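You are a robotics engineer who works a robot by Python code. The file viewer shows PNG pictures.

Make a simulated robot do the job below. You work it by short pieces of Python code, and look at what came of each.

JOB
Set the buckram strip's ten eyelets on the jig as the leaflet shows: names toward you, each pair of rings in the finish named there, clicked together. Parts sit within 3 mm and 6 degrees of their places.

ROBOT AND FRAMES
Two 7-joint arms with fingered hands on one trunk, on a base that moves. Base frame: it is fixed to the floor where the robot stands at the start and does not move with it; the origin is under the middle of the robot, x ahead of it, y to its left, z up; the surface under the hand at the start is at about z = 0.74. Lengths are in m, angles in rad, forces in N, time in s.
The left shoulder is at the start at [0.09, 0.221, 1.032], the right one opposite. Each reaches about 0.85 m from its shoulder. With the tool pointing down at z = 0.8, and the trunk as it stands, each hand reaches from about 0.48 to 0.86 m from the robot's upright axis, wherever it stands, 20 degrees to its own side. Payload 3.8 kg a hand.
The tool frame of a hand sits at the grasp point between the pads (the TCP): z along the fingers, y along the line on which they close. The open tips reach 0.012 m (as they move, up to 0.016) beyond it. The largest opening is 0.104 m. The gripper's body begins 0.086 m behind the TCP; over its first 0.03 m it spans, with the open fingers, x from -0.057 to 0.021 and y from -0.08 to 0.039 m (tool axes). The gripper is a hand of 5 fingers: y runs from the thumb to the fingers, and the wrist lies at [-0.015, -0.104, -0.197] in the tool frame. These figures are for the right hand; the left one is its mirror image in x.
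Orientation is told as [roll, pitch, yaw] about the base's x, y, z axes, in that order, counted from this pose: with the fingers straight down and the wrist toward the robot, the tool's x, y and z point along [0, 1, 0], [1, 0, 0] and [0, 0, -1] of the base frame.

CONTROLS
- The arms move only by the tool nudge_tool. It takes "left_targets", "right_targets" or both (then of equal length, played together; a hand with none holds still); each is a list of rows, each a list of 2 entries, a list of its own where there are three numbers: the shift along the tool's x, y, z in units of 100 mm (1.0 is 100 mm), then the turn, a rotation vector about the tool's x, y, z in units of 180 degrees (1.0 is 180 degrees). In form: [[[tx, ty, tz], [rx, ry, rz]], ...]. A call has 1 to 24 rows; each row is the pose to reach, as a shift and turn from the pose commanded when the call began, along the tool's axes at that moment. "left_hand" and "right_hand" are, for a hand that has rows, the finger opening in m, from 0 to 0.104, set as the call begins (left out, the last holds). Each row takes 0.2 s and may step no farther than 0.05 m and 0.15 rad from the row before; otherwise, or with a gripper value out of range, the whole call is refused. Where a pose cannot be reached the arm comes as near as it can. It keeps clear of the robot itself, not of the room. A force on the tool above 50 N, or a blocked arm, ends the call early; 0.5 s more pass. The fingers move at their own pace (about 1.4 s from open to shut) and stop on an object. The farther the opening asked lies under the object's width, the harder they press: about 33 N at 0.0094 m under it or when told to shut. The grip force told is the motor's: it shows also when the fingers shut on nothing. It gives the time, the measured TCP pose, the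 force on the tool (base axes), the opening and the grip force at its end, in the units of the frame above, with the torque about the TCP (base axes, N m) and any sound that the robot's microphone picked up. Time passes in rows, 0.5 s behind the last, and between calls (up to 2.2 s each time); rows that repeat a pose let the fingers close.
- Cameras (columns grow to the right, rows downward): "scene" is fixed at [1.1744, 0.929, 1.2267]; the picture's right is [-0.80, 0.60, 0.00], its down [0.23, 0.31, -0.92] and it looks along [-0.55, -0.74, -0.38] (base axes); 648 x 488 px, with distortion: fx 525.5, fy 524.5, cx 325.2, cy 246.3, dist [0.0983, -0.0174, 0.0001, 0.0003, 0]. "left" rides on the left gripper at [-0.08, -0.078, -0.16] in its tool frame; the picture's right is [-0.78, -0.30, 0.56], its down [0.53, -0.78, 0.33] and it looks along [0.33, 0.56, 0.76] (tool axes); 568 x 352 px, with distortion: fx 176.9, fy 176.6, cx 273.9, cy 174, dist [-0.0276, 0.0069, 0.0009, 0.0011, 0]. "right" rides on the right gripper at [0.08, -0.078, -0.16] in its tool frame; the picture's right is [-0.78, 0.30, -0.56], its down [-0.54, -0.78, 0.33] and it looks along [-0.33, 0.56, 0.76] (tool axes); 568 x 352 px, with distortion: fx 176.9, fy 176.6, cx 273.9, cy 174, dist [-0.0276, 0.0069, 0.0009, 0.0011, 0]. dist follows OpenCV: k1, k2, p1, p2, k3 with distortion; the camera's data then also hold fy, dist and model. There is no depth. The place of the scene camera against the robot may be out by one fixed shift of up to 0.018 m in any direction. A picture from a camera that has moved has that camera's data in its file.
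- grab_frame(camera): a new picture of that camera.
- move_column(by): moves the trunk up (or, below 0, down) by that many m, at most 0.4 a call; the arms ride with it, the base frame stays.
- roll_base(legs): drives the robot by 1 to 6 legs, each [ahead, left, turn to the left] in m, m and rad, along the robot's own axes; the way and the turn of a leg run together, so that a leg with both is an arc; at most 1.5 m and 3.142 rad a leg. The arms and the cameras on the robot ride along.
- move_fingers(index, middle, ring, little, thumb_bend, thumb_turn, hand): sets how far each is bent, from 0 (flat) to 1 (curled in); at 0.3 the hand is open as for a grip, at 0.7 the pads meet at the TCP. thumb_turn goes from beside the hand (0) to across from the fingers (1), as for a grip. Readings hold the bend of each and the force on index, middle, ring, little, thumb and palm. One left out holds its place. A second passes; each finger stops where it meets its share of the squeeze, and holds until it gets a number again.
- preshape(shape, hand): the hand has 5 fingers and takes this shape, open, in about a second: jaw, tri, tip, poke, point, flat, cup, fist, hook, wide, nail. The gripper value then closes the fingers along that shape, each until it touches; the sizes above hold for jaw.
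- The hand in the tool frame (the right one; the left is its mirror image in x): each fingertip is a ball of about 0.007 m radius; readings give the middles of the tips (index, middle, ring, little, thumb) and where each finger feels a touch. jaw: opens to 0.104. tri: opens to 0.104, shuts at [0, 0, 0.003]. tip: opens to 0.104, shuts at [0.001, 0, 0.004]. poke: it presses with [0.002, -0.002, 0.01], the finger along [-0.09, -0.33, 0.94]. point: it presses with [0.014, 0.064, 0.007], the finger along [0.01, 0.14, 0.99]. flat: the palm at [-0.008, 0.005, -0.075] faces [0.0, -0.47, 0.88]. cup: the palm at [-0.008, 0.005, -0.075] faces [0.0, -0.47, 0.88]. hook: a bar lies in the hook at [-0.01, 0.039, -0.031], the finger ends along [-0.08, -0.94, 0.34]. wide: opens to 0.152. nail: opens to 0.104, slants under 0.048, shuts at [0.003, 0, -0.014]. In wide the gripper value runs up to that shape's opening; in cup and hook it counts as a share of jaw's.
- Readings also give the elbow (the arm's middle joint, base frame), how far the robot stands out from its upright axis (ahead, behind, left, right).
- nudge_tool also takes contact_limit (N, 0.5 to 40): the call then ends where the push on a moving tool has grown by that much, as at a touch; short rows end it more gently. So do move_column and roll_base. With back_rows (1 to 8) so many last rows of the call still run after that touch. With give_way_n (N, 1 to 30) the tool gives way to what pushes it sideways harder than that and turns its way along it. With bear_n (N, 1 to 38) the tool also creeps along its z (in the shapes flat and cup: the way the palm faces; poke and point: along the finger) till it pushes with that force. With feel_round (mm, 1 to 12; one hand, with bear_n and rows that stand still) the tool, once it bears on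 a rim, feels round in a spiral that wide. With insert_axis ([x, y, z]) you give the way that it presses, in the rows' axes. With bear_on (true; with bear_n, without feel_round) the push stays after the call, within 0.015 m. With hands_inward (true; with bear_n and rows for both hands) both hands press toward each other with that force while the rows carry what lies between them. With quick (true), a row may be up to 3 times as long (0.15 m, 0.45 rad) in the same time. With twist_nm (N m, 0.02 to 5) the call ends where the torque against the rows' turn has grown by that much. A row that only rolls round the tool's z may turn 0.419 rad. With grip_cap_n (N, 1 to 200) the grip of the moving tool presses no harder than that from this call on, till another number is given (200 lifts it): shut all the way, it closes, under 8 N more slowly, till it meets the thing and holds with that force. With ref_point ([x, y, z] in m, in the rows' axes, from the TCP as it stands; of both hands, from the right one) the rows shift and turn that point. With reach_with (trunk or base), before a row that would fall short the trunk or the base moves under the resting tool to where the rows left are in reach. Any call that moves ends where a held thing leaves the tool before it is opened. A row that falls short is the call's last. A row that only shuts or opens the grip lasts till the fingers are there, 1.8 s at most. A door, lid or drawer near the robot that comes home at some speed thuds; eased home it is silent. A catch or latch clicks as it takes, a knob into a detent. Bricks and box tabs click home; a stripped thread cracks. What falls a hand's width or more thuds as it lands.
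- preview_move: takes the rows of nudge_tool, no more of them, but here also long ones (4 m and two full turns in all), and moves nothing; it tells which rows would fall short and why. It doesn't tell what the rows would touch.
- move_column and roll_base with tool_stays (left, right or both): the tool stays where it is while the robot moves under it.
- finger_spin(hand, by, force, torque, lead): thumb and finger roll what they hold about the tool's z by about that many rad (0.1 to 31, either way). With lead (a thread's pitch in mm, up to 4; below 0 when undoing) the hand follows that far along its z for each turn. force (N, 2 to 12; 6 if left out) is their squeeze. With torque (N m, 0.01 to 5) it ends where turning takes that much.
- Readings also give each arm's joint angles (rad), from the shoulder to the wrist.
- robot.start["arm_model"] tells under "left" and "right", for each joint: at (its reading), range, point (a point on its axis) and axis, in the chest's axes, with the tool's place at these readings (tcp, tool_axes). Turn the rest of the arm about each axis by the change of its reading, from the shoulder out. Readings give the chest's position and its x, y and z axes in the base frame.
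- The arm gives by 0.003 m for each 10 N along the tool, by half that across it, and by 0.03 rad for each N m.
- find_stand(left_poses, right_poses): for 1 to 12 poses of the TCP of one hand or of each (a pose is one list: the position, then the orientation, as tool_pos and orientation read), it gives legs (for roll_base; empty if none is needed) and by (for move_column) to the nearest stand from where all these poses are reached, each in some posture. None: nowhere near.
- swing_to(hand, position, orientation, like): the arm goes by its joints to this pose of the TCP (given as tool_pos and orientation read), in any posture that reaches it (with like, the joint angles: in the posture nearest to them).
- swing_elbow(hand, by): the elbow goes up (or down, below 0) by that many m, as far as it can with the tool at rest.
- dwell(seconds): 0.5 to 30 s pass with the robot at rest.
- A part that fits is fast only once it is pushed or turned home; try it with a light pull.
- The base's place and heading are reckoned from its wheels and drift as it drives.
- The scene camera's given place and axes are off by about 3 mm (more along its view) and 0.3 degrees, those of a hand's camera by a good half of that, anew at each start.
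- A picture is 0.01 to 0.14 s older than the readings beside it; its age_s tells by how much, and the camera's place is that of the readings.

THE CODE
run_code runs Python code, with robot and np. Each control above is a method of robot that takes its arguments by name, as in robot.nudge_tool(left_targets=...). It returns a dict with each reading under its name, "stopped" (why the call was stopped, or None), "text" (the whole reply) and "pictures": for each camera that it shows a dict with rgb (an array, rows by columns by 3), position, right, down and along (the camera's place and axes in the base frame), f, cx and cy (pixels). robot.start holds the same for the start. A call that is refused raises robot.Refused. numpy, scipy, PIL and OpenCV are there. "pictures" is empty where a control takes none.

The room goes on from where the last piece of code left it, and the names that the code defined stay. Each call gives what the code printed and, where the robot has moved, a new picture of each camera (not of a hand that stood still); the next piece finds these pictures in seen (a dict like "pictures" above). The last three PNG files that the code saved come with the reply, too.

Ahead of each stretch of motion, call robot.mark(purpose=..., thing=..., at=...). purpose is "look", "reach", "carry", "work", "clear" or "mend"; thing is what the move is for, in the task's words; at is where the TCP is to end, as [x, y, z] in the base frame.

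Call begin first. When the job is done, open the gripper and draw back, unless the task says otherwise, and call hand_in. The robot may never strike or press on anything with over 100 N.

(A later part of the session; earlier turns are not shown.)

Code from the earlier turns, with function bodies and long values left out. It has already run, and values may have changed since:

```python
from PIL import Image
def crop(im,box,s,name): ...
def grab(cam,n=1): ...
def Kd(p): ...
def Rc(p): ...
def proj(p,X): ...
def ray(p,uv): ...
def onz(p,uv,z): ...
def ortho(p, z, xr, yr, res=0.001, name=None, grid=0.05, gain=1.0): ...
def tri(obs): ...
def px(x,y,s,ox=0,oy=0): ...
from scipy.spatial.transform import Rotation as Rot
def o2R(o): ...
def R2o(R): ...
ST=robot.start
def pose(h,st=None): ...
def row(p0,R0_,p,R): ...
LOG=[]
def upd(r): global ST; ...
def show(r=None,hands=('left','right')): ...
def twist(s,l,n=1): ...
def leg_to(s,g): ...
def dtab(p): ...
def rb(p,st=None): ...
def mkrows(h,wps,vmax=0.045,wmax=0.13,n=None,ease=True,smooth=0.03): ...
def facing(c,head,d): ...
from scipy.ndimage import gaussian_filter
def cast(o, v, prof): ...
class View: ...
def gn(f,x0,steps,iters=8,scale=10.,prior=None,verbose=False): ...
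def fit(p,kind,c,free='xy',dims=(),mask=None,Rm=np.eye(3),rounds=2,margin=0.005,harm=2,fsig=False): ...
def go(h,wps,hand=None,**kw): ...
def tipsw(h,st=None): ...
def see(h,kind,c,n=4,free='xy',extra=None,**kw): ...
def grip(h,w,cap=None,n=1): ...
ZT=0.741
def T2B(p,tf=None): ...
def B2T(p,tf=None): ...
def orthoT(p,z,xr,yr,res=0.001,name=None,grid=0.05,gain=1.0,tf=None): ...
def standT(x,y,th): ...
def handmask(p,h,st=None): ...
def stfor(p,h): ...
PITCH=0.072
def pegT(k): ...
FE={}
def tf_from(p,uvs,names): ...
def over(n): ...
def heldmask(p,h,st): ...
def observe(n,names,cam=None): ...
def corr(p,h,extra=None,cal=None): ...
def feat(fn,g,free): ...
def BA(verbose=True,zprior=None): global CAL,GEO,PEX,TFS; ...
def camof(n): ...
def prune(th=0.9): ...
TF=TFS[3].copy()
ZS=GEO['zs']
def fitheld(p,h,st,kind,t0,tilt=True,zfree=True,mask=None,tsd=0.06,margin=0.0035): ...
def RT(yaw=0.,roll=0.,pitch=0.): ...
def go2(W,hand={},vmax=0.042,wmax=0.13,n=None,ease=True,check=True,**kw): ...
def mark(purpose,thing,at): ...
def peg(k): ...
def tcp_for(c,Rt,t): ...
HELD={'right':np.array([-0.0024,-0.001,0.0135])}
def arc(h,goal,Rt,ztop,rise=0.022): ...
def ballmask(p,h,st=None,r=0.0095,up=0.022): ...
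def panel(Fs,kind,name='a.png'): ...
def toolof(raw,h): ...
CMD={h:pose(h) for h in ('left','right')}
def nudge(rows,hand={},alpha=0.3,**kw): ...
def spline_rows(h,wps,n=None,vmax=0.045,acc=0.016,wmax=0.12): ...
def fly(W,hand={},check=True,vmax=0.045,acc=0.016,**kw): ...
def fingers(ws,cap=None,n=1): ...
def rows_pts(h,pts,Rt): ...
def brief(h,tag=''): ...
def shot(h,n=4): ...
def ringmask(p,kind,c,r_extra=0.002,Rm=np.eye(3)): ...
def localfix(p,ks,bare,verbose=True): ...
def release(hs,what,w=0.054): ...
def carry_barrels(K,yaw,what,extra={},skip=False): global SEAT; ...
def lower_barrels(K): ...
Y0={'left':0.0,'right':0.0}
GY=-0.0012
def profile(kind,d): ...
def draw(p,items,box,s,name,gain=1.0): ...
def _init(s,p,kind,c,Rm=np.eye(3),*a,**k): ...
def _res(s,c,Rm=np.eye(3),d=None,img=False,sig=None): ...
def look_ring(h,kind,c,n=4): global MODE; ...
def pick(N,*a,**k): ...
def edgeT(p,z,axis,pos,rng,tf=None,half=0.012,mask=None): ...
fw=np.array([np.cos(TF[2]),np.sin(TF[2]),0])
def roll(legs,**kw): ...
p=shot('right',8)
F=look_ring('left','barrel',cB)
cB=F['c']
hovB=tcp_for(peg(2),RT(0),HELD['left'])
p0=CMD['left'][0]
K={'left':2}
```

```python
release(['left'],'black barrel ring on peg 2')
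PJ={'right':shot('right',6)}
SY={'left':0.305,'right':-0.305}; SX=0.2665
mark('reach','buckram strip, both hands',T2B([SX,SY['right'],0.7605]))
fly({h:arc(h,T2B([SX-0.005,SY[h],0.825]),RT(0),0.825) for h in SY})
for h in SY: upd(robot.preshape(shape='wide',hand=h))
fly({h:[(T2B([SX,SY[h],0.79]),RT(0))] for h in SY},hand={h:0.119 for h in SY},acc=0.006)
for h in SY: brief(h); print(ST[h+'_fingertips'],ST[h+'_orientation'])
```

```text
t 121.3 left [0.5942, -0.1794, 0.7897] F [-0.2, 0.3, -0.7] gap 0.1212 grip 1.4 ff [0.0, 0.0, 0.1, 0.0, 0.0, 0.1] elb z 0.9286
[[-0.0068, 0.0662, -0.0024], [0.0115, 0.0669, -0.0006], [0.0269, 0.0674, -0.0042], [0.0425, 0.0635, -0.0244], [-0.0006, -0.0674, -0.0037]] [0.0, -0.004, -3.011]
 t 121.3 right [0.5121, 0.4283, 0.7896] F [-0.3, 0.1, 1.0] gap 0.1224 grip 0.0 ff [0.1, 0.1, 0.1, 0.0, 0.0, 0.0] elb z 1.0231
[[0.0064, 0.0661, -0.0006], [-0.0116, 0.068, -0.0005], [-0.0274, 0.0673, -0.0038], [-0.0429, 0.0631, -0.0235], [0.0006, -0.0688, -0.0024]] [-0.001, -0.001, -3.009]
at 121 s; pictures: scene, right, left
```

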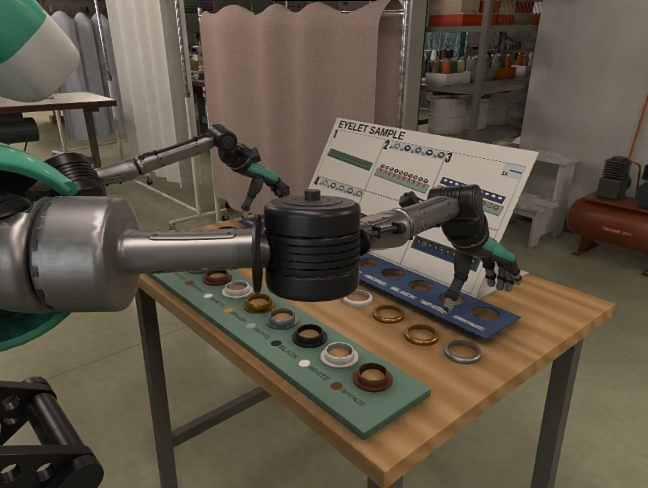

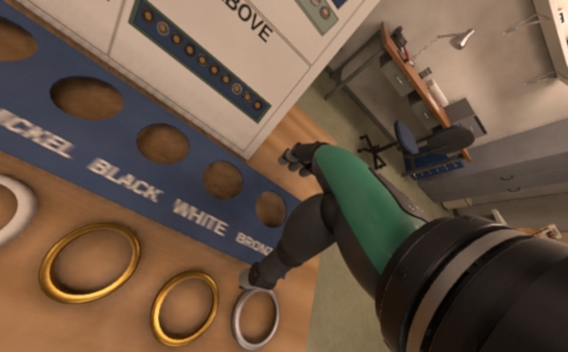

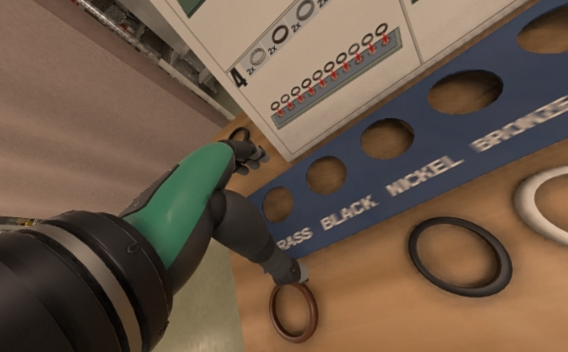

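```python
def fithole(p,c,R=0.0234,t=0.0015,mask=None,free='xy',freeR=False,Rm=np.eye(3)):
    """c: centre of the hole on the strip's top face. colour ratio blue/not blue"""
    c=np.array(c,float); ax=['xyz'.index(a) for a in free]
    for k in range(2):
        V=View(p,'hole',c,Rm,margin=0.005,mask=mask)
        if not V.ok: return None
        im=p['f32'][V.y0:V.y1,V.x0:V.x1]; Y=im[V.m]; 
        def f(x):
            cc=c.copy(); cc[ax]=x[:len(ax)]; RR=x[-1] if freeR else R
            o=Rm.T@(V.o-cc); v=V.v@Rm
            X0=o+v*((0-o[2])/v[:,2])[:,None]; X1=o+v*((-t-o[2])/v[:,2])[:,None]
            in0=np.hypot(X0[:,0],X0[:,1])<RR; ins=in0&(np.hypot(X1[:,0],X1[:,1])<RR); wall=in0&~ins
            x_,y_=X0[:,0]/R,X0[:,1]/R
            cols=[~in0*1.,~in0*x_,~in0*y_,wall*1.]+[ins*b for b in (1.,x_,y_,x_*x_,x_*y_,y_*y_,x_**3,y_**3,x_*x_*y_,x_*y_*y_)]
            B=np.stack(cols,-1).astype(np.float32).reshape(V.shape[0]//V.ss,V.ss,V.shape[1]//V.ss,V.ss,-1).mean((1,3))
            B=gaussian_filter(B,(V.sig,V.sig,0),mode='nearest')[V.m].astype(float)
            YY=np.c_[Y[:,2]-0.45*Y[:,0],(Y[:,2]-0.6*Y[:,1])]*3
            co=np.linalg.solve(B.T@B+0.01*np.eye(B.shape[1]),B.T@YY); return (B@co-YY).ravel()
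        x,e=gn(f,list(c[ax])+([R] if freeR else []),[0.0003]*len(ax)+([0.0002] if freeR else [])); c0=c.copy(); c[ax]=x[:len(ax)]
        if freeR: R=x[-1]
        if np.linalg.norm(c-c0)<0.0008: break
    return dict(c=c,R=R,e=e,frac=V.frac)
HK={'left':(1,2,3,4),'right':(10,9,8,7)}; PS={}; ims=[]
for h in SY:
    p=PS[h]=shot(h,8); its=[]
    for k in HK[h]:
        c=T2B(FE['h%d'%k][1]); F=fithole(p,c,mask=p['m'],freeR=True); print(h,k,B2T(F['c']),(B2T(F['c'])-FE['h%d'%k][1])*1000,round(F['R'],4),round(F['e'],1)); its.append(('hole',F['c']))
    s=np.sign(SY[h])
    print('front',edgeT(p,ZS,0,0.213,s*np.arange(0.15,0.28,0.03),None,0.006,p['m'])[:,1],'back',edgeT(p,ZS,0,0.32,s*np.arange(0.15,0.31,0.03),None,0.006,p['m'])[:,1],'tool',B2T(p['tool'][0]))
    ims.append(draw(p,its,(60,70,330,300) if h=='right' else (235,60,505,290),2.7,None,1.5))
Image.fromarray(np.hstack(ims)).save('a.png')
```

```text
left 1 [0.2826 0.3214 0.7588] [-0.7615 -1.8826  0.    ] 0.0237 4.9
left 2 [0.2819 0.2502 0.7588] [-1.3082 -1.0176  0.    ] 0.0237 5.0
left 3 [0.2814 0.1791 0.7588] [-1.6948 -0.1725  0.    ] 0.0237 5.4
left 4 [0.2808 0.1079 0.7588] [-2.1777  0.6877  0.    ] 0.0236 5.6
front [0.2118 0.212  0.2123 0.2126 0.2129] back [0.3244 0.3246 0.3247 0.325  0.325  0.3189] tool [0.2666 0.3056 0.7901]
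right 10 [ 0.2813 -0.3251  0.7588] [-0.9214 -0.3116  0.    ] 0.024 3.8
right 9 [ 0.2815 -0.2532  0.7588] [-0.9113 -0.4097  0.    ] 0.0238 4.2
right 8 [ 0.282  -0.1812  0.7588] [-0.492  -0.4344  0.    ] 0.0238 3.9
right 7 [ 0.2826 -0.1092  0.7588] [-0.0226 -0.4469  0.    ] 0.0239 3.9
front [0.2122 0.212  0.2119 0.2112 0.2113] back [0.3245 0.3242 0.3241 0.318  0.3178 0.3182] tool [ 0.2669 -0.3069  0.7898]
at 121 s; pictures: a.png
```

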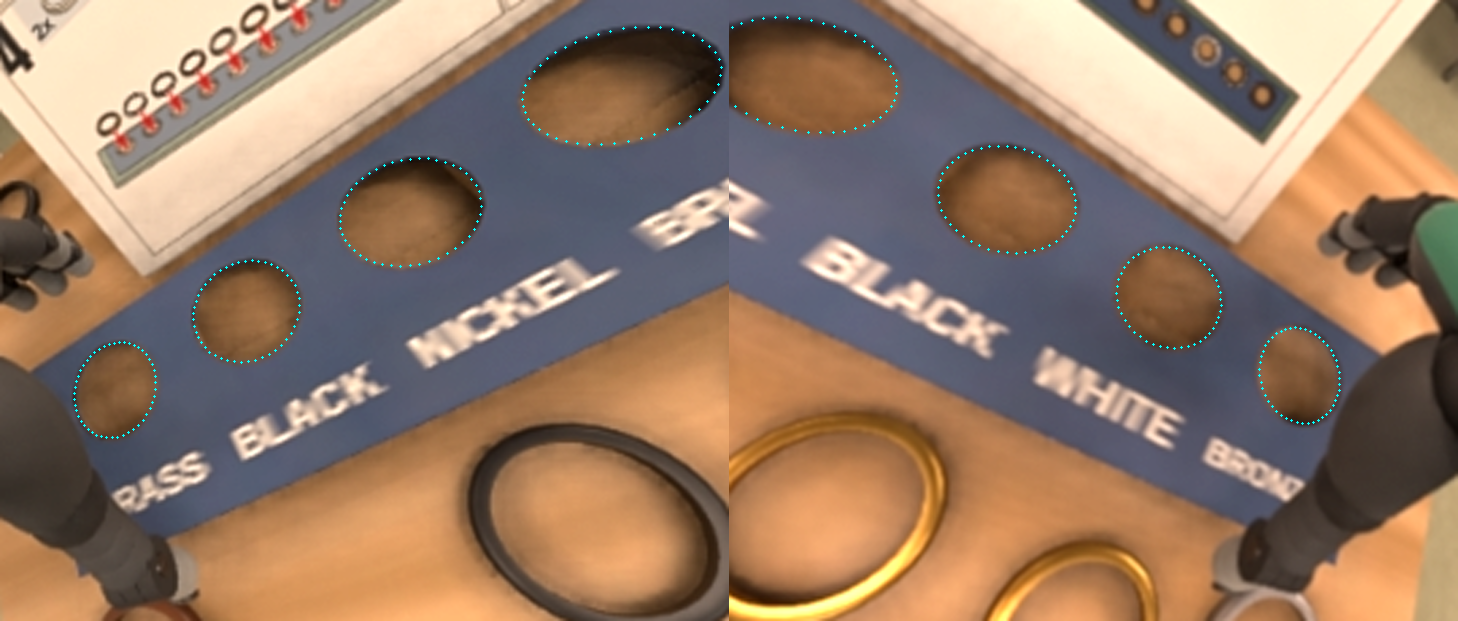

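```python
fly({'left':[(T2B([0.2662,0.305,0.7578]),RT(0))],'right':[(T2B([0.2655,-0.305,0.7586]),RT(0))]},acc=0.008)
for h in SY: brief(h); print(B2T(tipsw(h)).round(4).tolist())
okk=True
for h in SY:
    p=shot(h,4); k=HK[h][1]; F=fithole(p,T2B(FE['h%d'%k][1]),R=0.0238,mask=p['m']); dd=B2T(F['c'])-FE['h%d'%k][1]; print(h,dd*1000); okk&=np.linalg.norm(dd)<0.004 and max(ST[h+'_finger forces'])<0.5
assert okk
fingers({h:0.094 for h in SY},cap=10,n=3)
for h in SY: brief(h); print(ST[h+'_fingertips'])
a=draw(shot('left'),[],(200,120,380,300),4,None,1.5); b=draw(shot('right'),[],(170,120,350,300),4,None,1.5); Image.fromarray(np.hstack([a,b])).save('a.png')
crop(grab('scene',4)['rgb'],(420,240,550,350),8,'b.png')
```

```text
t 122.6 left [0.5955, -0.1801, 0.7609] F [-0.9, 0.3, 0.0] gap 0.1195 grip 0.1 ff [0.0, 0.1, 0.0, 0.0, 0.1, 0.1] elb z 0.9177
[[0.3312, 0.3004, 0.7619], [0.3322, 0.318, 0.7618], [0.198, 0.3052, 0.7643]]
 t 122.6 right [0.5132, 0.4276, 0.7583] F [0.6, 0.1, -0.3] gap 0.1199 grip 0.0 ff [0.1, 0.0, 0.1, 0.0, 0.0, 0.0] elb z 1.0119
[[0.3327, -0.3007, 0.759], [0.3338, -0.318, 0.7577], [0.2, -0.3065, 0.7608]]
left [-1.6269 -0.416   0.    ]
right [-1.6926 -0.674   0.    ]
 t 123.9 left [0.5957, -0.1806, 0.7619] F [-0.9, -0.3, 2.6] gap 0.1009 grip 9.7 ff [6.6, 2.1, 1.3, 0.1, 9.3, 0.0] elb z 0.9177
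    | left_mean force: [-0.57, -0.29, 1.65]
    | left_touch: [[-0.0067, 0.0514, 0.0037], [0.011, 0.0525, 0.0045], [0.0262, 0.0521, 0.0035], -, [0.0002, -0.0542, 0.0019]]
[[-0.0058, 0.0565, 0.003], [0.0106, 0.0569, 0.0042], [0.0274, 0.0571, 0.0003], [0.0428, 0.0531, -0.0168], [-0.0007, -0.0603, 0.0009]]
 t 123.9 right [0.5128, 0.426, 0.7588] F [0.0, -0.7, 2.3] gap 0.0985 grip 9.8 ff [5.1, 1.8, 1.7, 0.1, 8.4, 0.1] elb z 1.0119
    | right_mean force: [-0.26, 0.04, 0.56]
    | right_touch: [[0.006, 0.0525, 0.0007], [-0.0115, 0.0531, 0.0028], [-0.0265, 0.0526, 0.0009], -, [-0.0001, -0.0521, -0.0007]]
[[0.0059, 0.0579, 0.0028], [-0.011, 0.0588, 0.0039], [-0.0274, 0.0576, -0.0002], [-0.0423, 0.0537, -0.0179], [0.0008, -0.0591, 0.0017]]
at 124 s; pictures: scene, right, left, a.png, b.png
```

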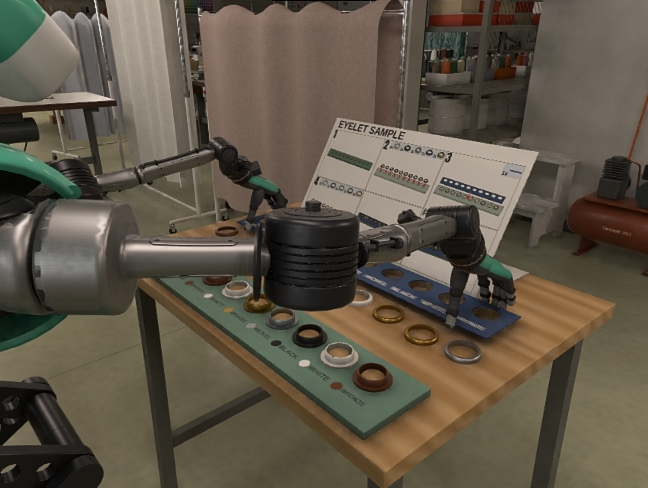

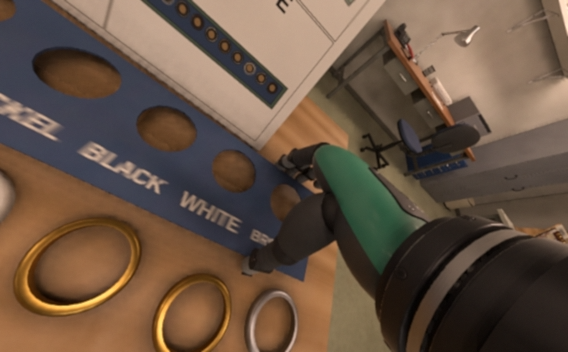

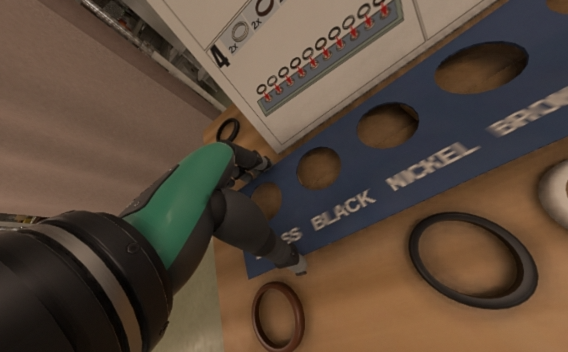

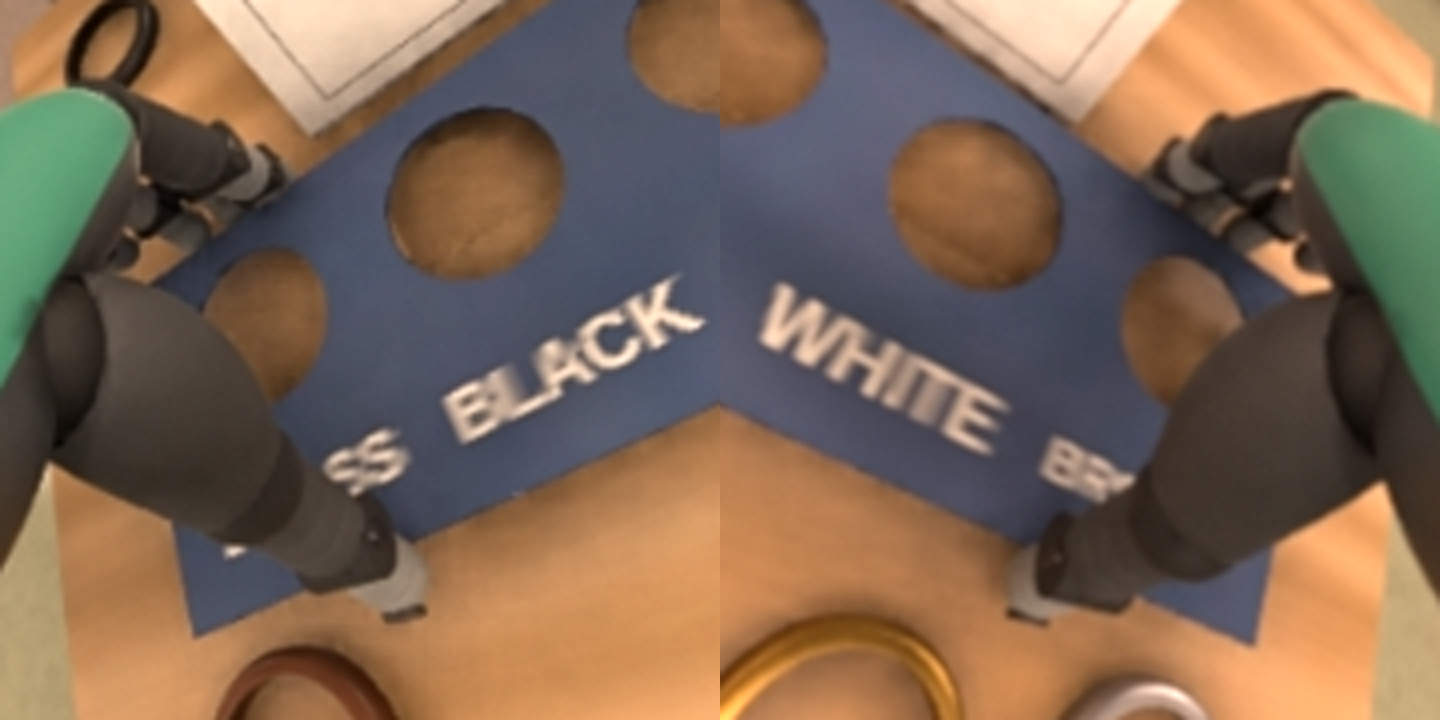

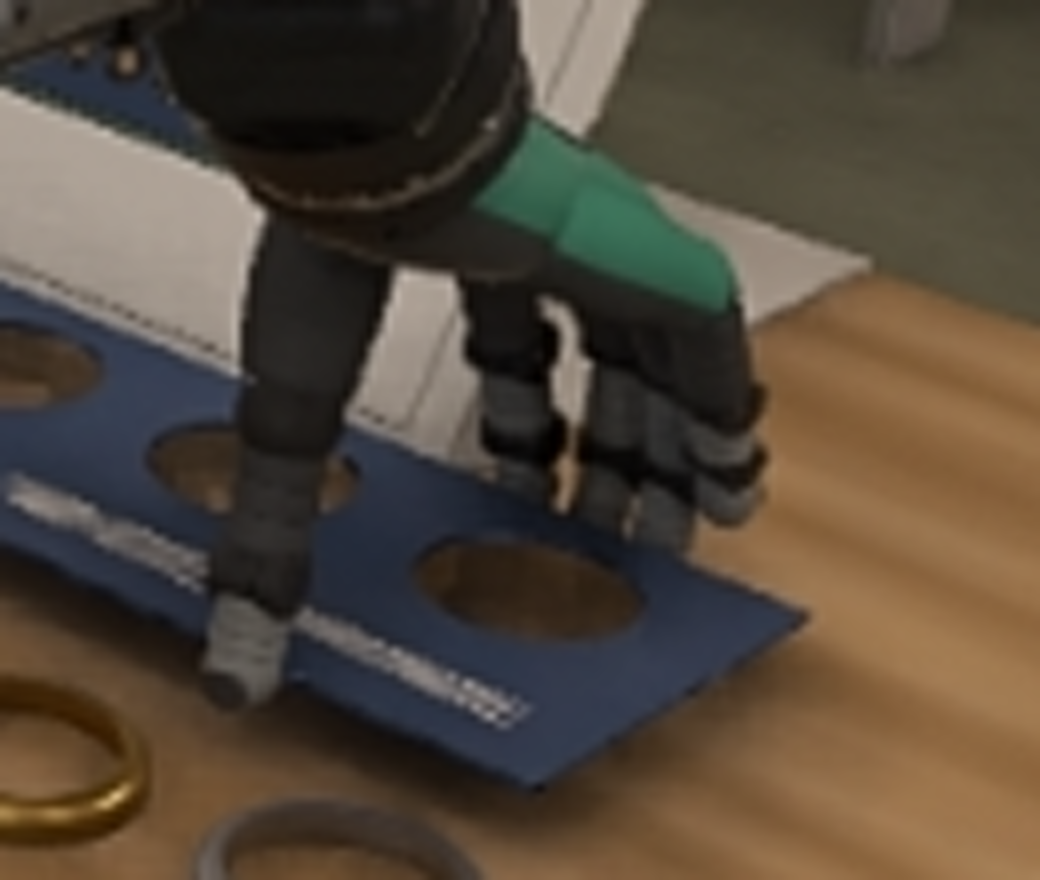

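```python
def stripview(h,ks,zguess,n=6):
    """holes in the tool frame, with the height solved from the pitch"""
    p=shot(h,n); p0,R_=p['tool']; cs=[]
    for k in ks:
        F=fithole(p,p0+R_@HT[h][k],R=0.0238,mask=p['m']); cs.append(F['c'])
    cs=np.array(cs); pit=np.linalg.norm(cs[-1]-cs[0])/abs(ks[-1]-ks[0]); cam=p['position']
    cs2=cam+(cs-cam)*PITCH/pit
    return p,cs,cs2,pit
HT={}
for h in SY:
    p=shot(h,6); p0,R_=p['tool']; HT[h]={}
    for k in HK[h][1:]:
        F=fithole(p,T2B(FE['h%d'%k][1]),R=0.0238,mask=p['m']); HT[h][k]=R_.T@(F['c']-p0); print(h,k,B2T(F['c']),HT[h][k])
dX=-0.2818
D=lambda x,y,z: T2B([x,y,z])-T2B([0,0,0])
mark('carry','buckram strip, onto the barrel rings on the jig',CMD['right'][0]+D(dX,0,0.008))
fly({h:[(CMD[h][0]+D(*v),CMD[h][1]) for v in ((0,0,0.022),(-0.02,0,0.04),(dX+0.02,0,0.04),(dX,0,0.026))] for h in SY},vmax=0.032,acc=0.009)
for h in SY: brief(h)
```

```text
left 2 [0.2782 0.2507 0.7588] [-0.0555  0.0121  0.0021]
left 3 [0.2782 0.1797 0.7588] [-0.1266  0.0117  0.0022]
left 4 [0.2781 0.1086 0.7588] [-0.1977  0.0111  0.0023]
right 9 [ 0.2819 -0.2532  0.7588] [0.0525 0.0153 0.0002]
right 8 [ 0.2818 -0.1812  0.7588] [0.1245 0.0153 0.0002]
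right 7 [ 0.2817 -0.1092  0.7588] [0.1964 0.0153 0.0001]
STOP: stopped in row 10 (left hand): the held thing left the tool; the commanded pose is now the measured one
 t 126.2 left [0.7675, -0.1549, 0.7978] F [-0.8, -0.7, -0.7] gap 0.0954 grip 9.7 ff [0.0, 0.0, 0.0, 0.0, 0.0, 0.1] elb z 0.9264
    | stopped in row 10 (left hand): the held thing left the tool; the commanded pose is now the measured one
 t 126.2 right [0.6832, 0.4475, 0.7938] F [-1.7, -0.3, 0.5] gap 0.0944 grip 0.1 ff [0.1, 0.0, 0.0, 0.0, 0.0, 0.0] elb z 1.0272
    | stopped in row 10 (left hand): the held thing left the tool; the commanded pose is now the measured one
at 126 s; pictures: scene, right, left
```

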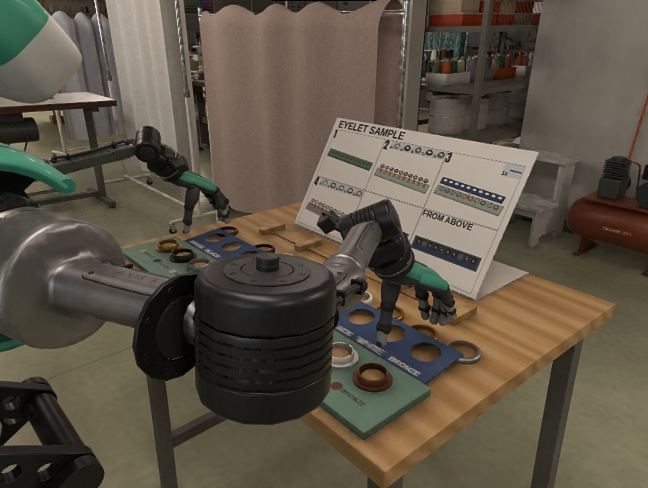

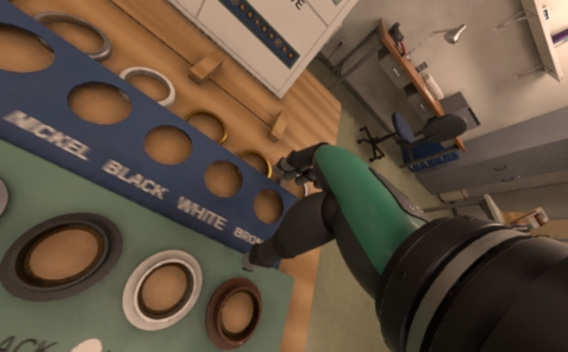

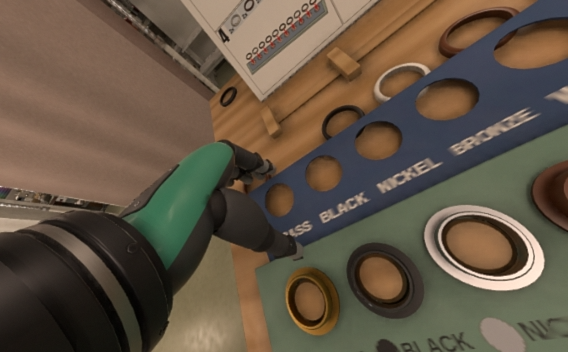

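```python
print(ST['left_fingertips'],ST['right_fingertips'])
PL=shot('left',8); PR=shot('right',8); SS=grab('scene',8)
a=orthoT(PL,0.753,(-0.1,0.36),(-0.05,0.45),0.0007,None,0.05,1.4); b=orthoT(PR,0.753,(-0.1,0.36),(-0.45,0.05),0.0007,None,0.05,1.4)
Image.fromarray(np.hstack([a,b])).save('a.png')
crop(SS['rgb'],(320,280,500,420),7,'b.png'); crop(SS['rgb'],(130,190,330,290),7,'c.png')
for h in SY: print(B2T(pose(h)[0]))
```

```text
[[-0.0065, 0.049, 0.0056], [0.0107, 0.0522, 0.0041], [0.0267, 0.0536, -0.0006], [0.0428, 0.0549, -0.0182], [-0.0004, -0.046, 0.0058]] [[0.0061, 0.0535, 0.0038], [-0.0117, 0.0539, 0.0039], [-0.0272, 0.0548, 0.0001], [-0.0423, 0.0537, -0.0179], [-0.0005, -0.0548, 0.0027]]
[0.0916 0.3039 0.7978]
[ 0.0955 -0.3043  0.7938]
at 126 s; pictures: a.png, b.png, c.png
```

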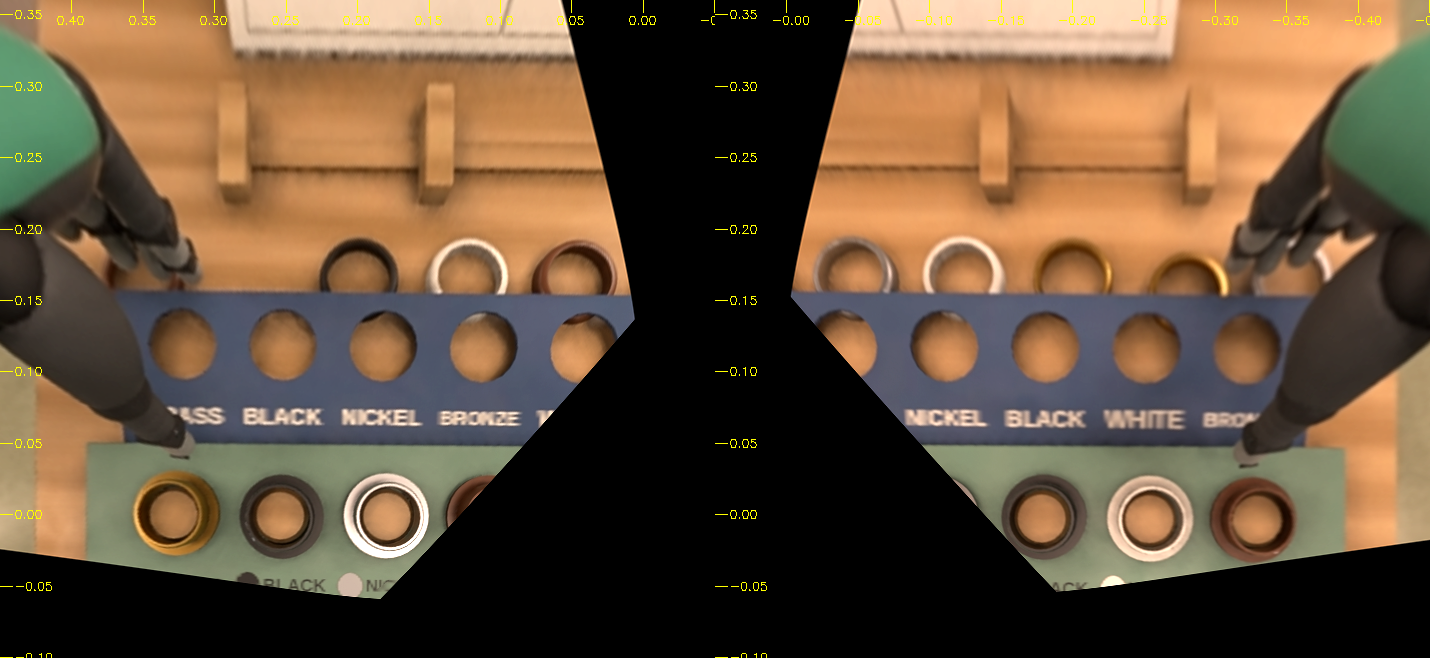

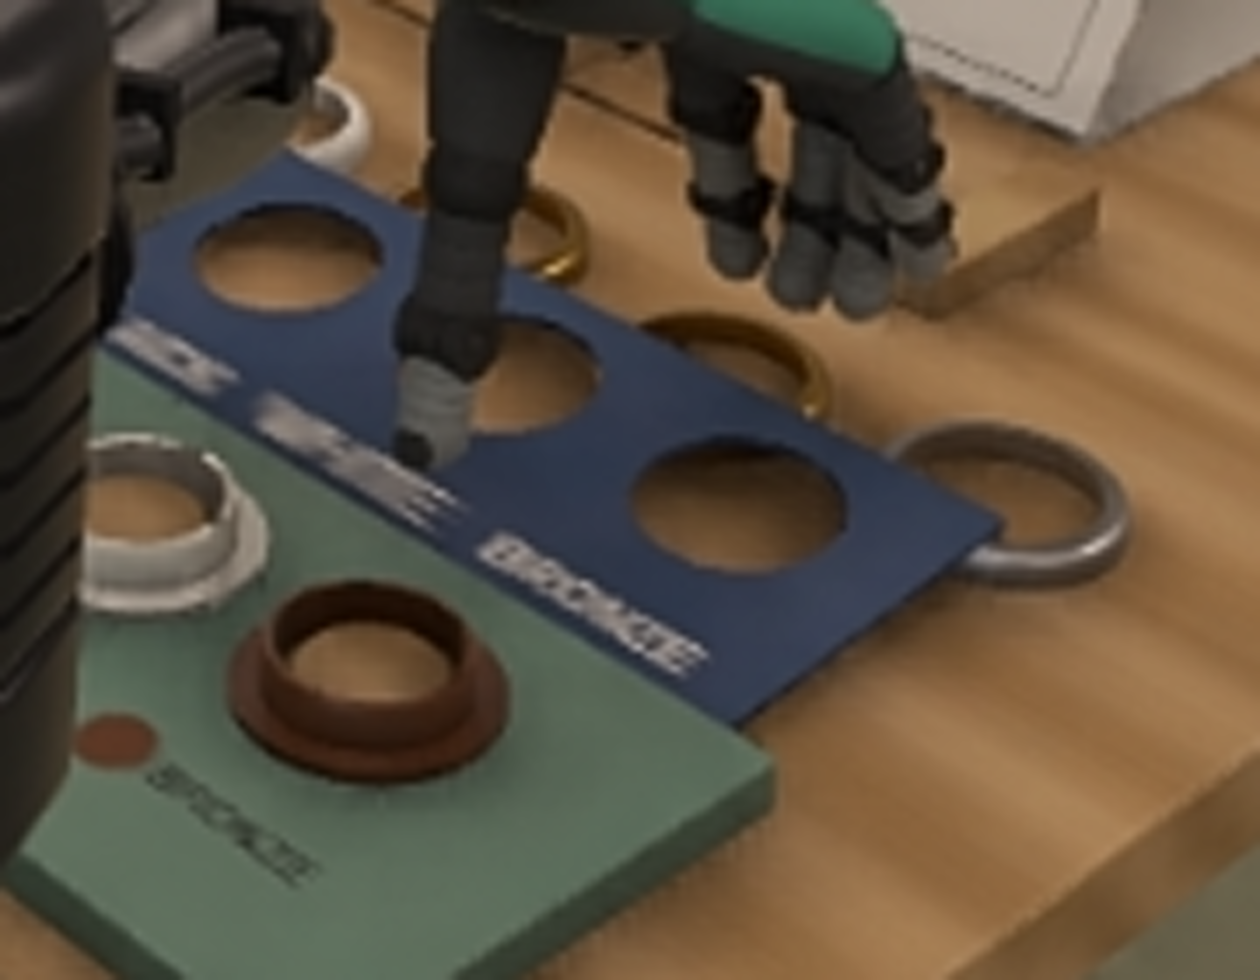

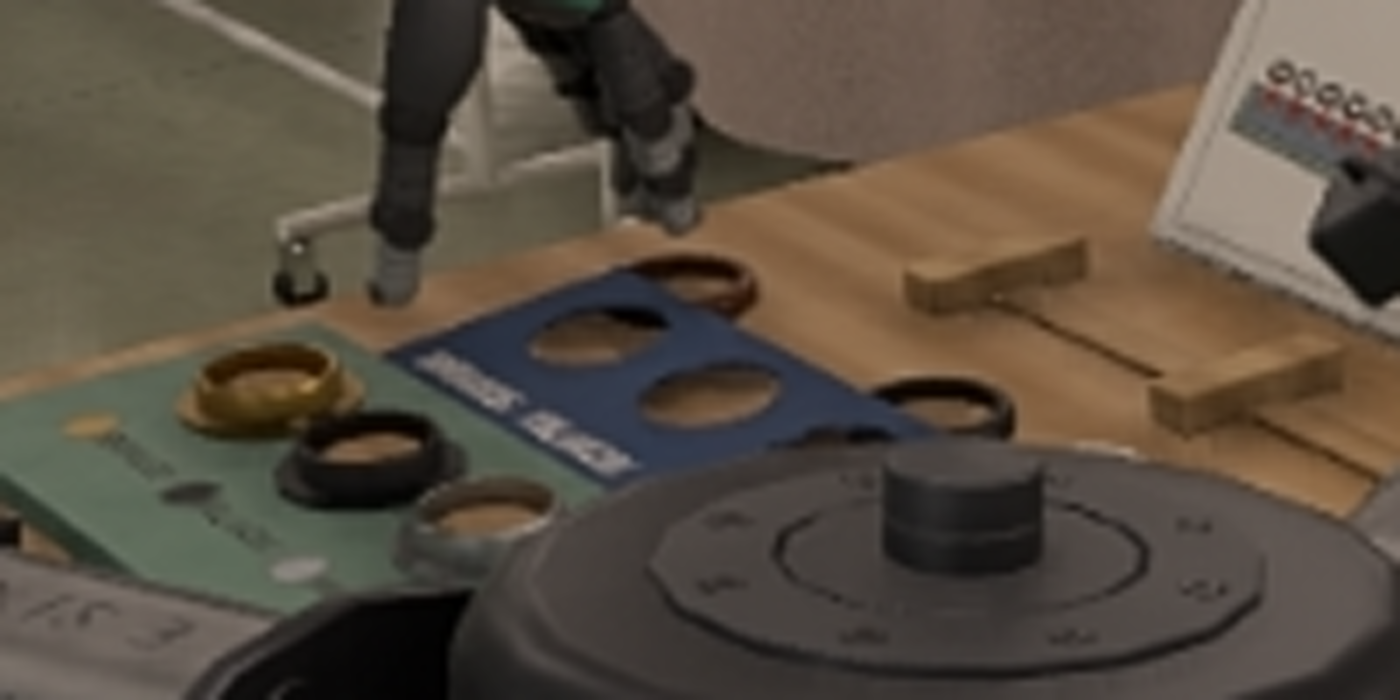

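```python
RzT=Rot.from_euler('z',TF[2]).as_matrix()
Rs=RzT@Rot.from_euler('y',-0.084).as_matrix()
for p,ks in ((PL,(1,2,3,4)),(PR,(10,9,8,7))):
    cs=[]
    for k in ks:
        F=fithole(p,T2B([0.123,(5.5-k)*PITCH,ZT+0.0074]),R=0.0238,mask=p['m'],Rm=Rs); cs.append(F['c']); print(k,B2T(F['c']),round(F['e'],1))
    cs=np.array(cs); print('pitch',np.linalg.norm(cs[-1]-cs[0])/3,'cam',B2T(p['position']))
    s=1 if ks[0]==1 else -1
    print('back edge',edgeT(p,ZT+0.0104,0,0.159,s*np.array([0.08,0.16,0.24,0.26]),None,0.006,p['m']))
    MODE='plain'
    for k in ks[:3]:
        F=fit(p,'barrel',peg(k),mask=p['m'],margin=0.003); print('  barrel',k,((B2T(F['c'])-B2T(peg(k)))*1000).round(1))
for h,yaw in (('left',-np.pi/2),('right',np.pi/2)):
    W=[(T2B([0.11,SY[h]*0.8,0.83]),RT(yaw*0.2)),(T2B([0.123,0,0.81]),RT(yaw)),(T2B([0.123,0,0.752]),RT(yaw)),(T2B([0.123,0,0.80]),RT(yaw)),(T2B([0,0,0.80]),RT(yaw))]
    o='right' if h=='left' else 'left'
    print(h,robot.preview_move(**{h+'_targets':[row(*CMD[h],*w) for w in W]})['text'])
print(ST['left_joint angles'],ST['right_joint angles'])
```

```text
1 [0.1219 0.3248 0.7484] 6.8
2 [0.1211 0.2528 0.7484] 7.0
3 [0.1202 0.181  0.7484] 6.3
4 [0.1196 0.109  0.7484] 9.2
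pitch 0.07194260773612897 cam [0.0115 0.2251 0.9543]
back edge [[0.08   0.1557]
 [0.16   0.1566]
 [0.24   0.1588]
 [0.26   0.159 ]]
  barrel 1 [1.5 0.1 0. ]
  barrel 2 [-1.1  0.5  0. ]
  barrel 3 [-0.6  1.1  0. ]
10 [ 0.1181 -0.3245  0.7484] 5.1
9 [ 0.1186 -0.2523  0.7484] 5.5
8 [ 0.1192 -0.1802  0.7484] 5.0
7 [ 0.1197 -0.1077  0.7484] 7.2
pitch 0.07227358168487773 cam [ 0.0169 -0.2246  0.9546]
back edge [[-0.08    0.157 ]
 [-0.16    0.1564]
 [-0.24    0.1566]
 [-0.26    0.1558]]
  barrel 10 [-1.2 -1.2  0. ]
  barrel 9 [-2.2 -1.3  0. ]
  barrel 8 [-0.  -0.9  0. ]
left every row is in reach
left fingertips at the last pose, as now bent (base frame): [[0.819, 0.206, 0.796], [0.801, 0.208, 0.798], [0.785, 0.208, 0.802], [0.77, 0.206, 0.82], [0.825, 0.113, 0.797]]
right right hand would fall short: row 2, 3, 4, 5 (row 2: joint 7 at its end (1 is at the shoulder); short by 0.183 m and 0.942 rad; another posture of the arm reaches the last pose; with reach_with the robot looks for a place from which the rows are in reach)
right fingertips at the last pose, as now bent (base frame): [[0.834, 0.106, 0.799], [0.817, 0.104, 0.799], [0.801, 0.101, 0.803], [0.785, 0.1, 0.82], [0.813, 0.213, 0.8]]
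[0.895, 1.108, -0.538, 1.969, 0.878, -1.285, 0.634] [1.906, 1.286, -1.723, 1.927, -2.053, 0.962, -2.34]
at 126 s; pictures: scene
```

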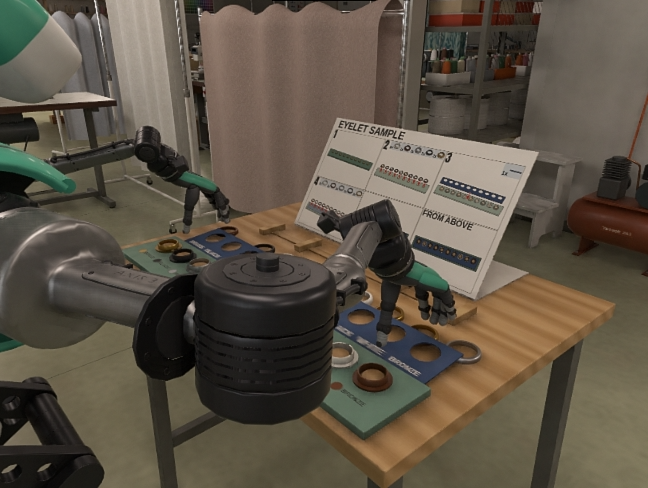

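```python
cW=T2B([0.1203,0.0003,ZT]); RW=RT(-np.pi/2)
mark('mend','buckram strip, which slipped: pinch the web between its two middle holes',cW+[0,0,0.0115])
for h in SY: upd(robot.preshape(shape='tri',hand=h))
CMD={h:((pose(h)[0]+toolof(grab(h),h)[0]+CMD[h][0])/3,Rot.from_matrix([pose(h)[1],CMD[h][1]]).mean().as_matrix()) for h in CMD}
fly({'left':[(T2B([0.10,0.26,0.812]),RT(-0.2)),(T2B([0.1203,0.025,0.808]),RT(-1.5)),(cW+[0,0,0.04],RW)],'right':[(T2B([0.08,-0.32,0.83]),RT(0)),(T2B([0.06,-0.345,0.85]),RT(0))]},hand={'left':0.046,'right':0.068})
show(); print(B2T(ST['left_elbow']),ST['left_fingertips'])
p=shot('left',8); its=[]
for k in (5,6,7,8):
    F=fithole(p,T2B([0.12,(5.5-k)*PITCH,ZT+0.0074]),R=0.0238,mask=p['m'],Rm=Rs)
    if F: print(k,B2T(F['c']),round(F['e'],1),round(F['frac'],2)); its.append(('hole',F['c'],dict(R=0.0238),Rs))
print(B2T(p['tool'][0]),B2T(CMD['left'][0]))
draw(p,its,(200,60,420,300),4,'a.png',1.5)
```

```text
t 131.9 stopped None base [1.3062, 0.2135, -3.019]
  left [0.6979, 0.1424, 0.783] [0.006, 0.002, 1.703] F [-0.1, -0.6, 0.1] gap 0.045 grip 0.0 elbow [0.9893, -0.0992, 0.9102] q [1.372, 0.264, -0.864, 1.171, 1.395, -1.431, -0.894]
  right [0.714, 0.4925, 0.8494] [0.001, -0.01, -3.01] F [0.0, -0.4, -0.2] gap 0.0675 grip 0.1 elbow [1.0913, 0.6995, 1.0351] q [1.972, 1.463, -1.637, 2.011, -1.909, 1.054, -2.51]
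[-0.1356  0.278   0.9102] [[-0.009, 0.0302, 0.0036], [0.0093, 0.0297, 0.0037], [0.0247, -0.0067, -0.0557], [0.0357, -0.0079, -0.061], [-0.0005, -0.0308, 0.0029]]
5 [0.1217 0.0374 0.7484] 6.9 0.82
6 [ 0.1212 -0.0344  0.7484] 8.8 0.81
7 [ 0.121  -0.1064  0.7484] 7.8 0.84
8 [ 0.1204 -0.1787  0.7484] 6.6 1.1
[ 0.1209 -0.0004  0.7826] [0.1206 0.0002 0.7816]
at 132 s; pictures: scene, right, left, a.png
```

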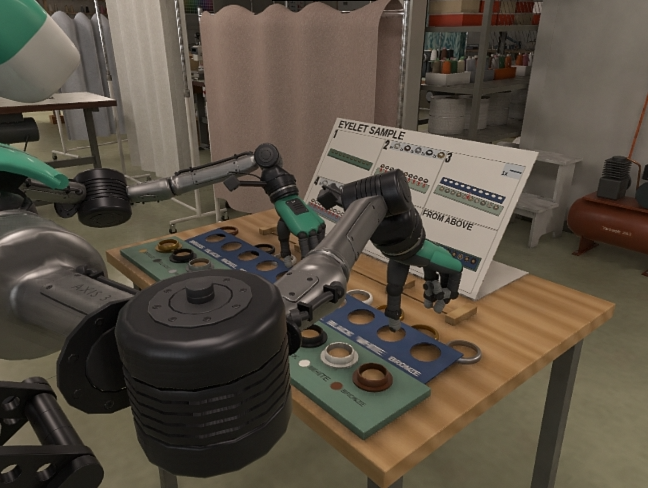

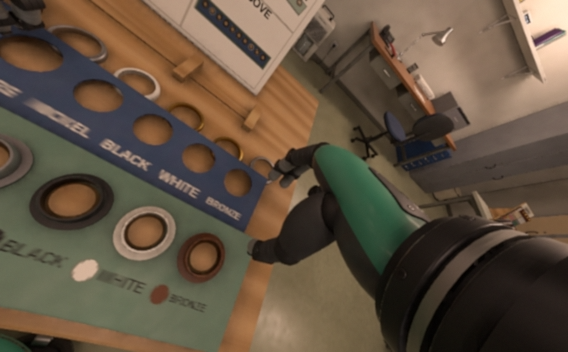

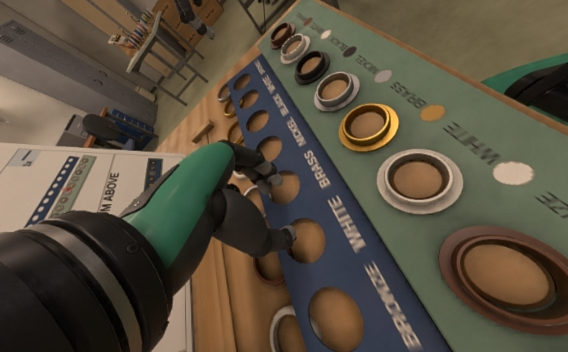

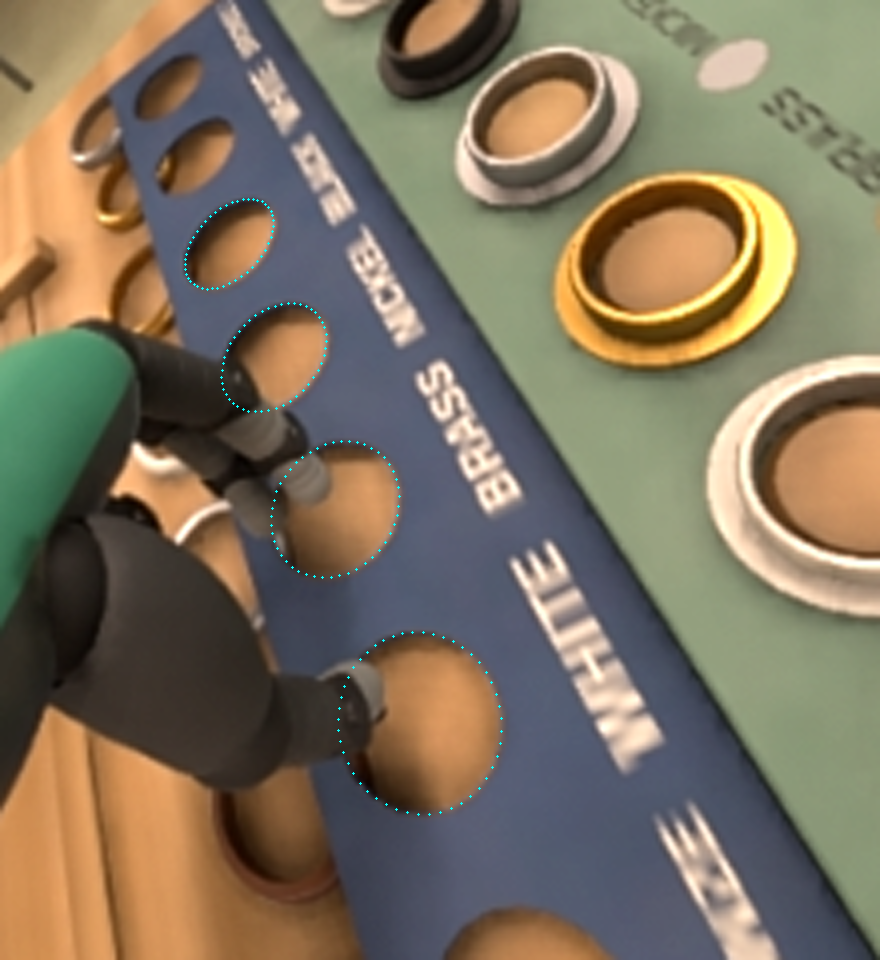

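```python
h='left'; tg=T2B([0.1217,0.0008,0])
zs=(0.772,0.765,0.760,0.757,0.755,0.7535,0.7522,0.751,0.750,0.749)
nudge({h:rows_pts(h,[tg+[0,0,z] for z in zs],RW)},contact_limit=2.0); brief(h); print(B2T(tipsw(h)))
if pose(h)[0][2]<0.755:
    fingers({h:0.0},cap=10,n=3); brief(h); print(ST['left_fingertips'])
p=shot('left',6); draw(p,[],(220,130,360,280),6,'a.png',1.5)
```

```text
STOP: stopped in row 9 (left hand): the force on the tool changed by as much as was asked; the commanded pose now lies on the row's line, as far along as the tool got
 t 134.6 left [0.6982, 0.1421, 0.7517] F [0.0, -0.1, 1.0] gap 0.0455 grip 0.0 ff [0.8, 0.5, 0.0, 0.0, 0.2, 0.0] elb z 0.8982
    | left_touch: [[-0.0131, 0.0327, 0.0118], [0.013, 0.0294, 0.0121], -, -, -]
    | stopped in row 9 (left hand): the force on the tool changed by as much as was asked; the commanded pose now lies on the row's line, as far along as the tool got
[[ 0.112  -0.0298  0.748 ]
 [ 0.1303 -0.0293  0.7481]
 [ 0.1205  0.0312  0.7488]]
 t 135.7 left [0.6983, 0.1406, 0.7532] F [0.5, -0.3, 2.3] gap 0.0217 grip 0.1 ff [0.8, 0.4, 0.0, 0.0, 2.7, 0.1] elb z 0.901
    | left_mean force: [0.31, -0.06, 1.76]
    | left_touch: [[-0.0127, 0.0139, 0.0069], [0.0127, 0.0123, 0.0039], -, -, [-0.0027, -0.0231, 0.0097]]
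[[-0.0084, 0.0174, 0.0032], [0.0089, 0.0162, 0.0041], [0.0247, -0.0067, -0.0557], [0.0357, -0.0079, -0.061], [0.0003, -0.0224, 0.0032]]
at 136 s; pictures: scene, left, a.png
```

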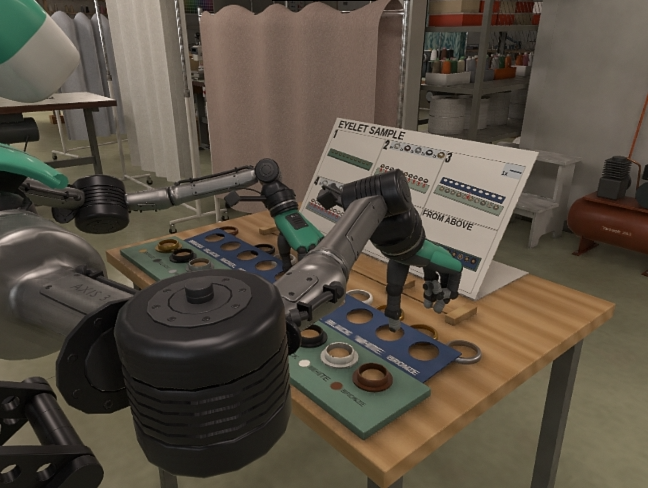

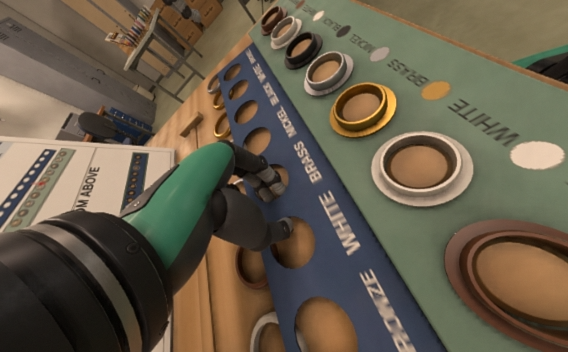

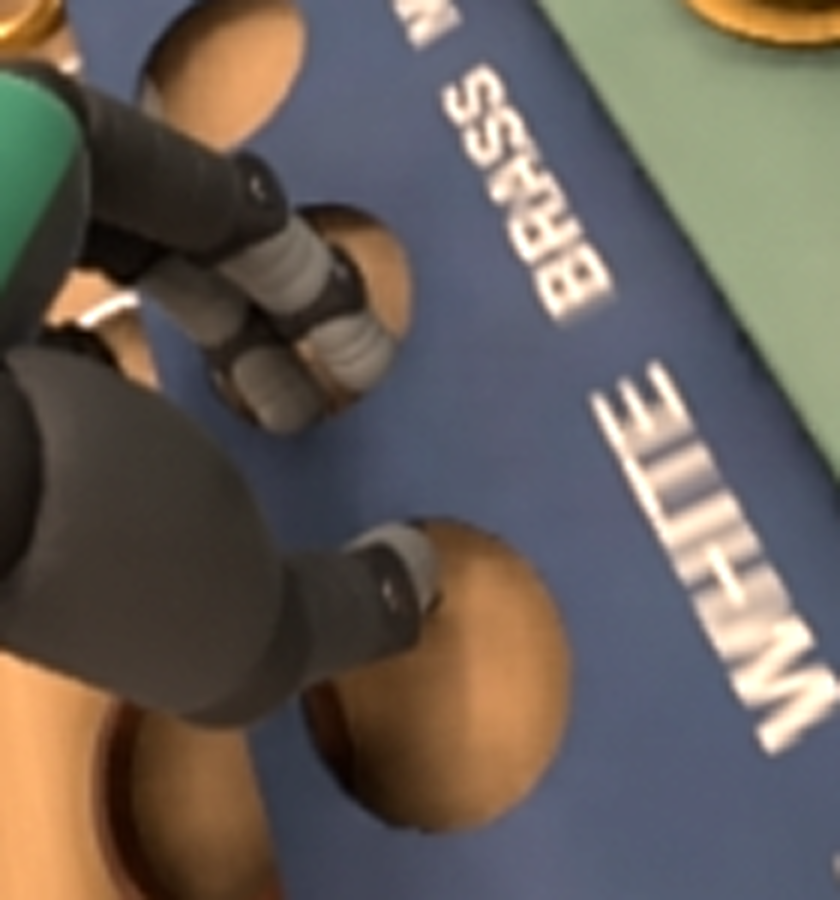

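```python
upd(robot.dwell(seconds=0.6)); brief('left'); print(ST['left_fingertips'])
p=shot('left',6); draw(p,[],(220,130,360,280),6,'a.png',1.5)
```

```text
t 136.3 left [0.6983, 0.1408, 0.753] F [0.3, -0.1, 1.2] gap 0.0191 grip 9.9 ff [6.7, 5.3, 0.0, 0.0, 9.4, 0.0] elb z 0.901
    | left_mean force: [0.48, -0.43, 2.32]
    | left_touch: [[-0.0109, 0.0137, 0.0061], [0.0127, 0.0117, 0.0043], -, -, [-0.0002, -0.0146, 0.0027]]
[[-0.0079, 0.015, 0.0035], [0.0083, 0.0146, 0.0039], [0.0251, -0.0068, -0.0582], [0.0354, -0.0085, -0.0648], [-0.0001, -0.0192, 0.0031]]
at 136 s; pictures: scene, a.png
```

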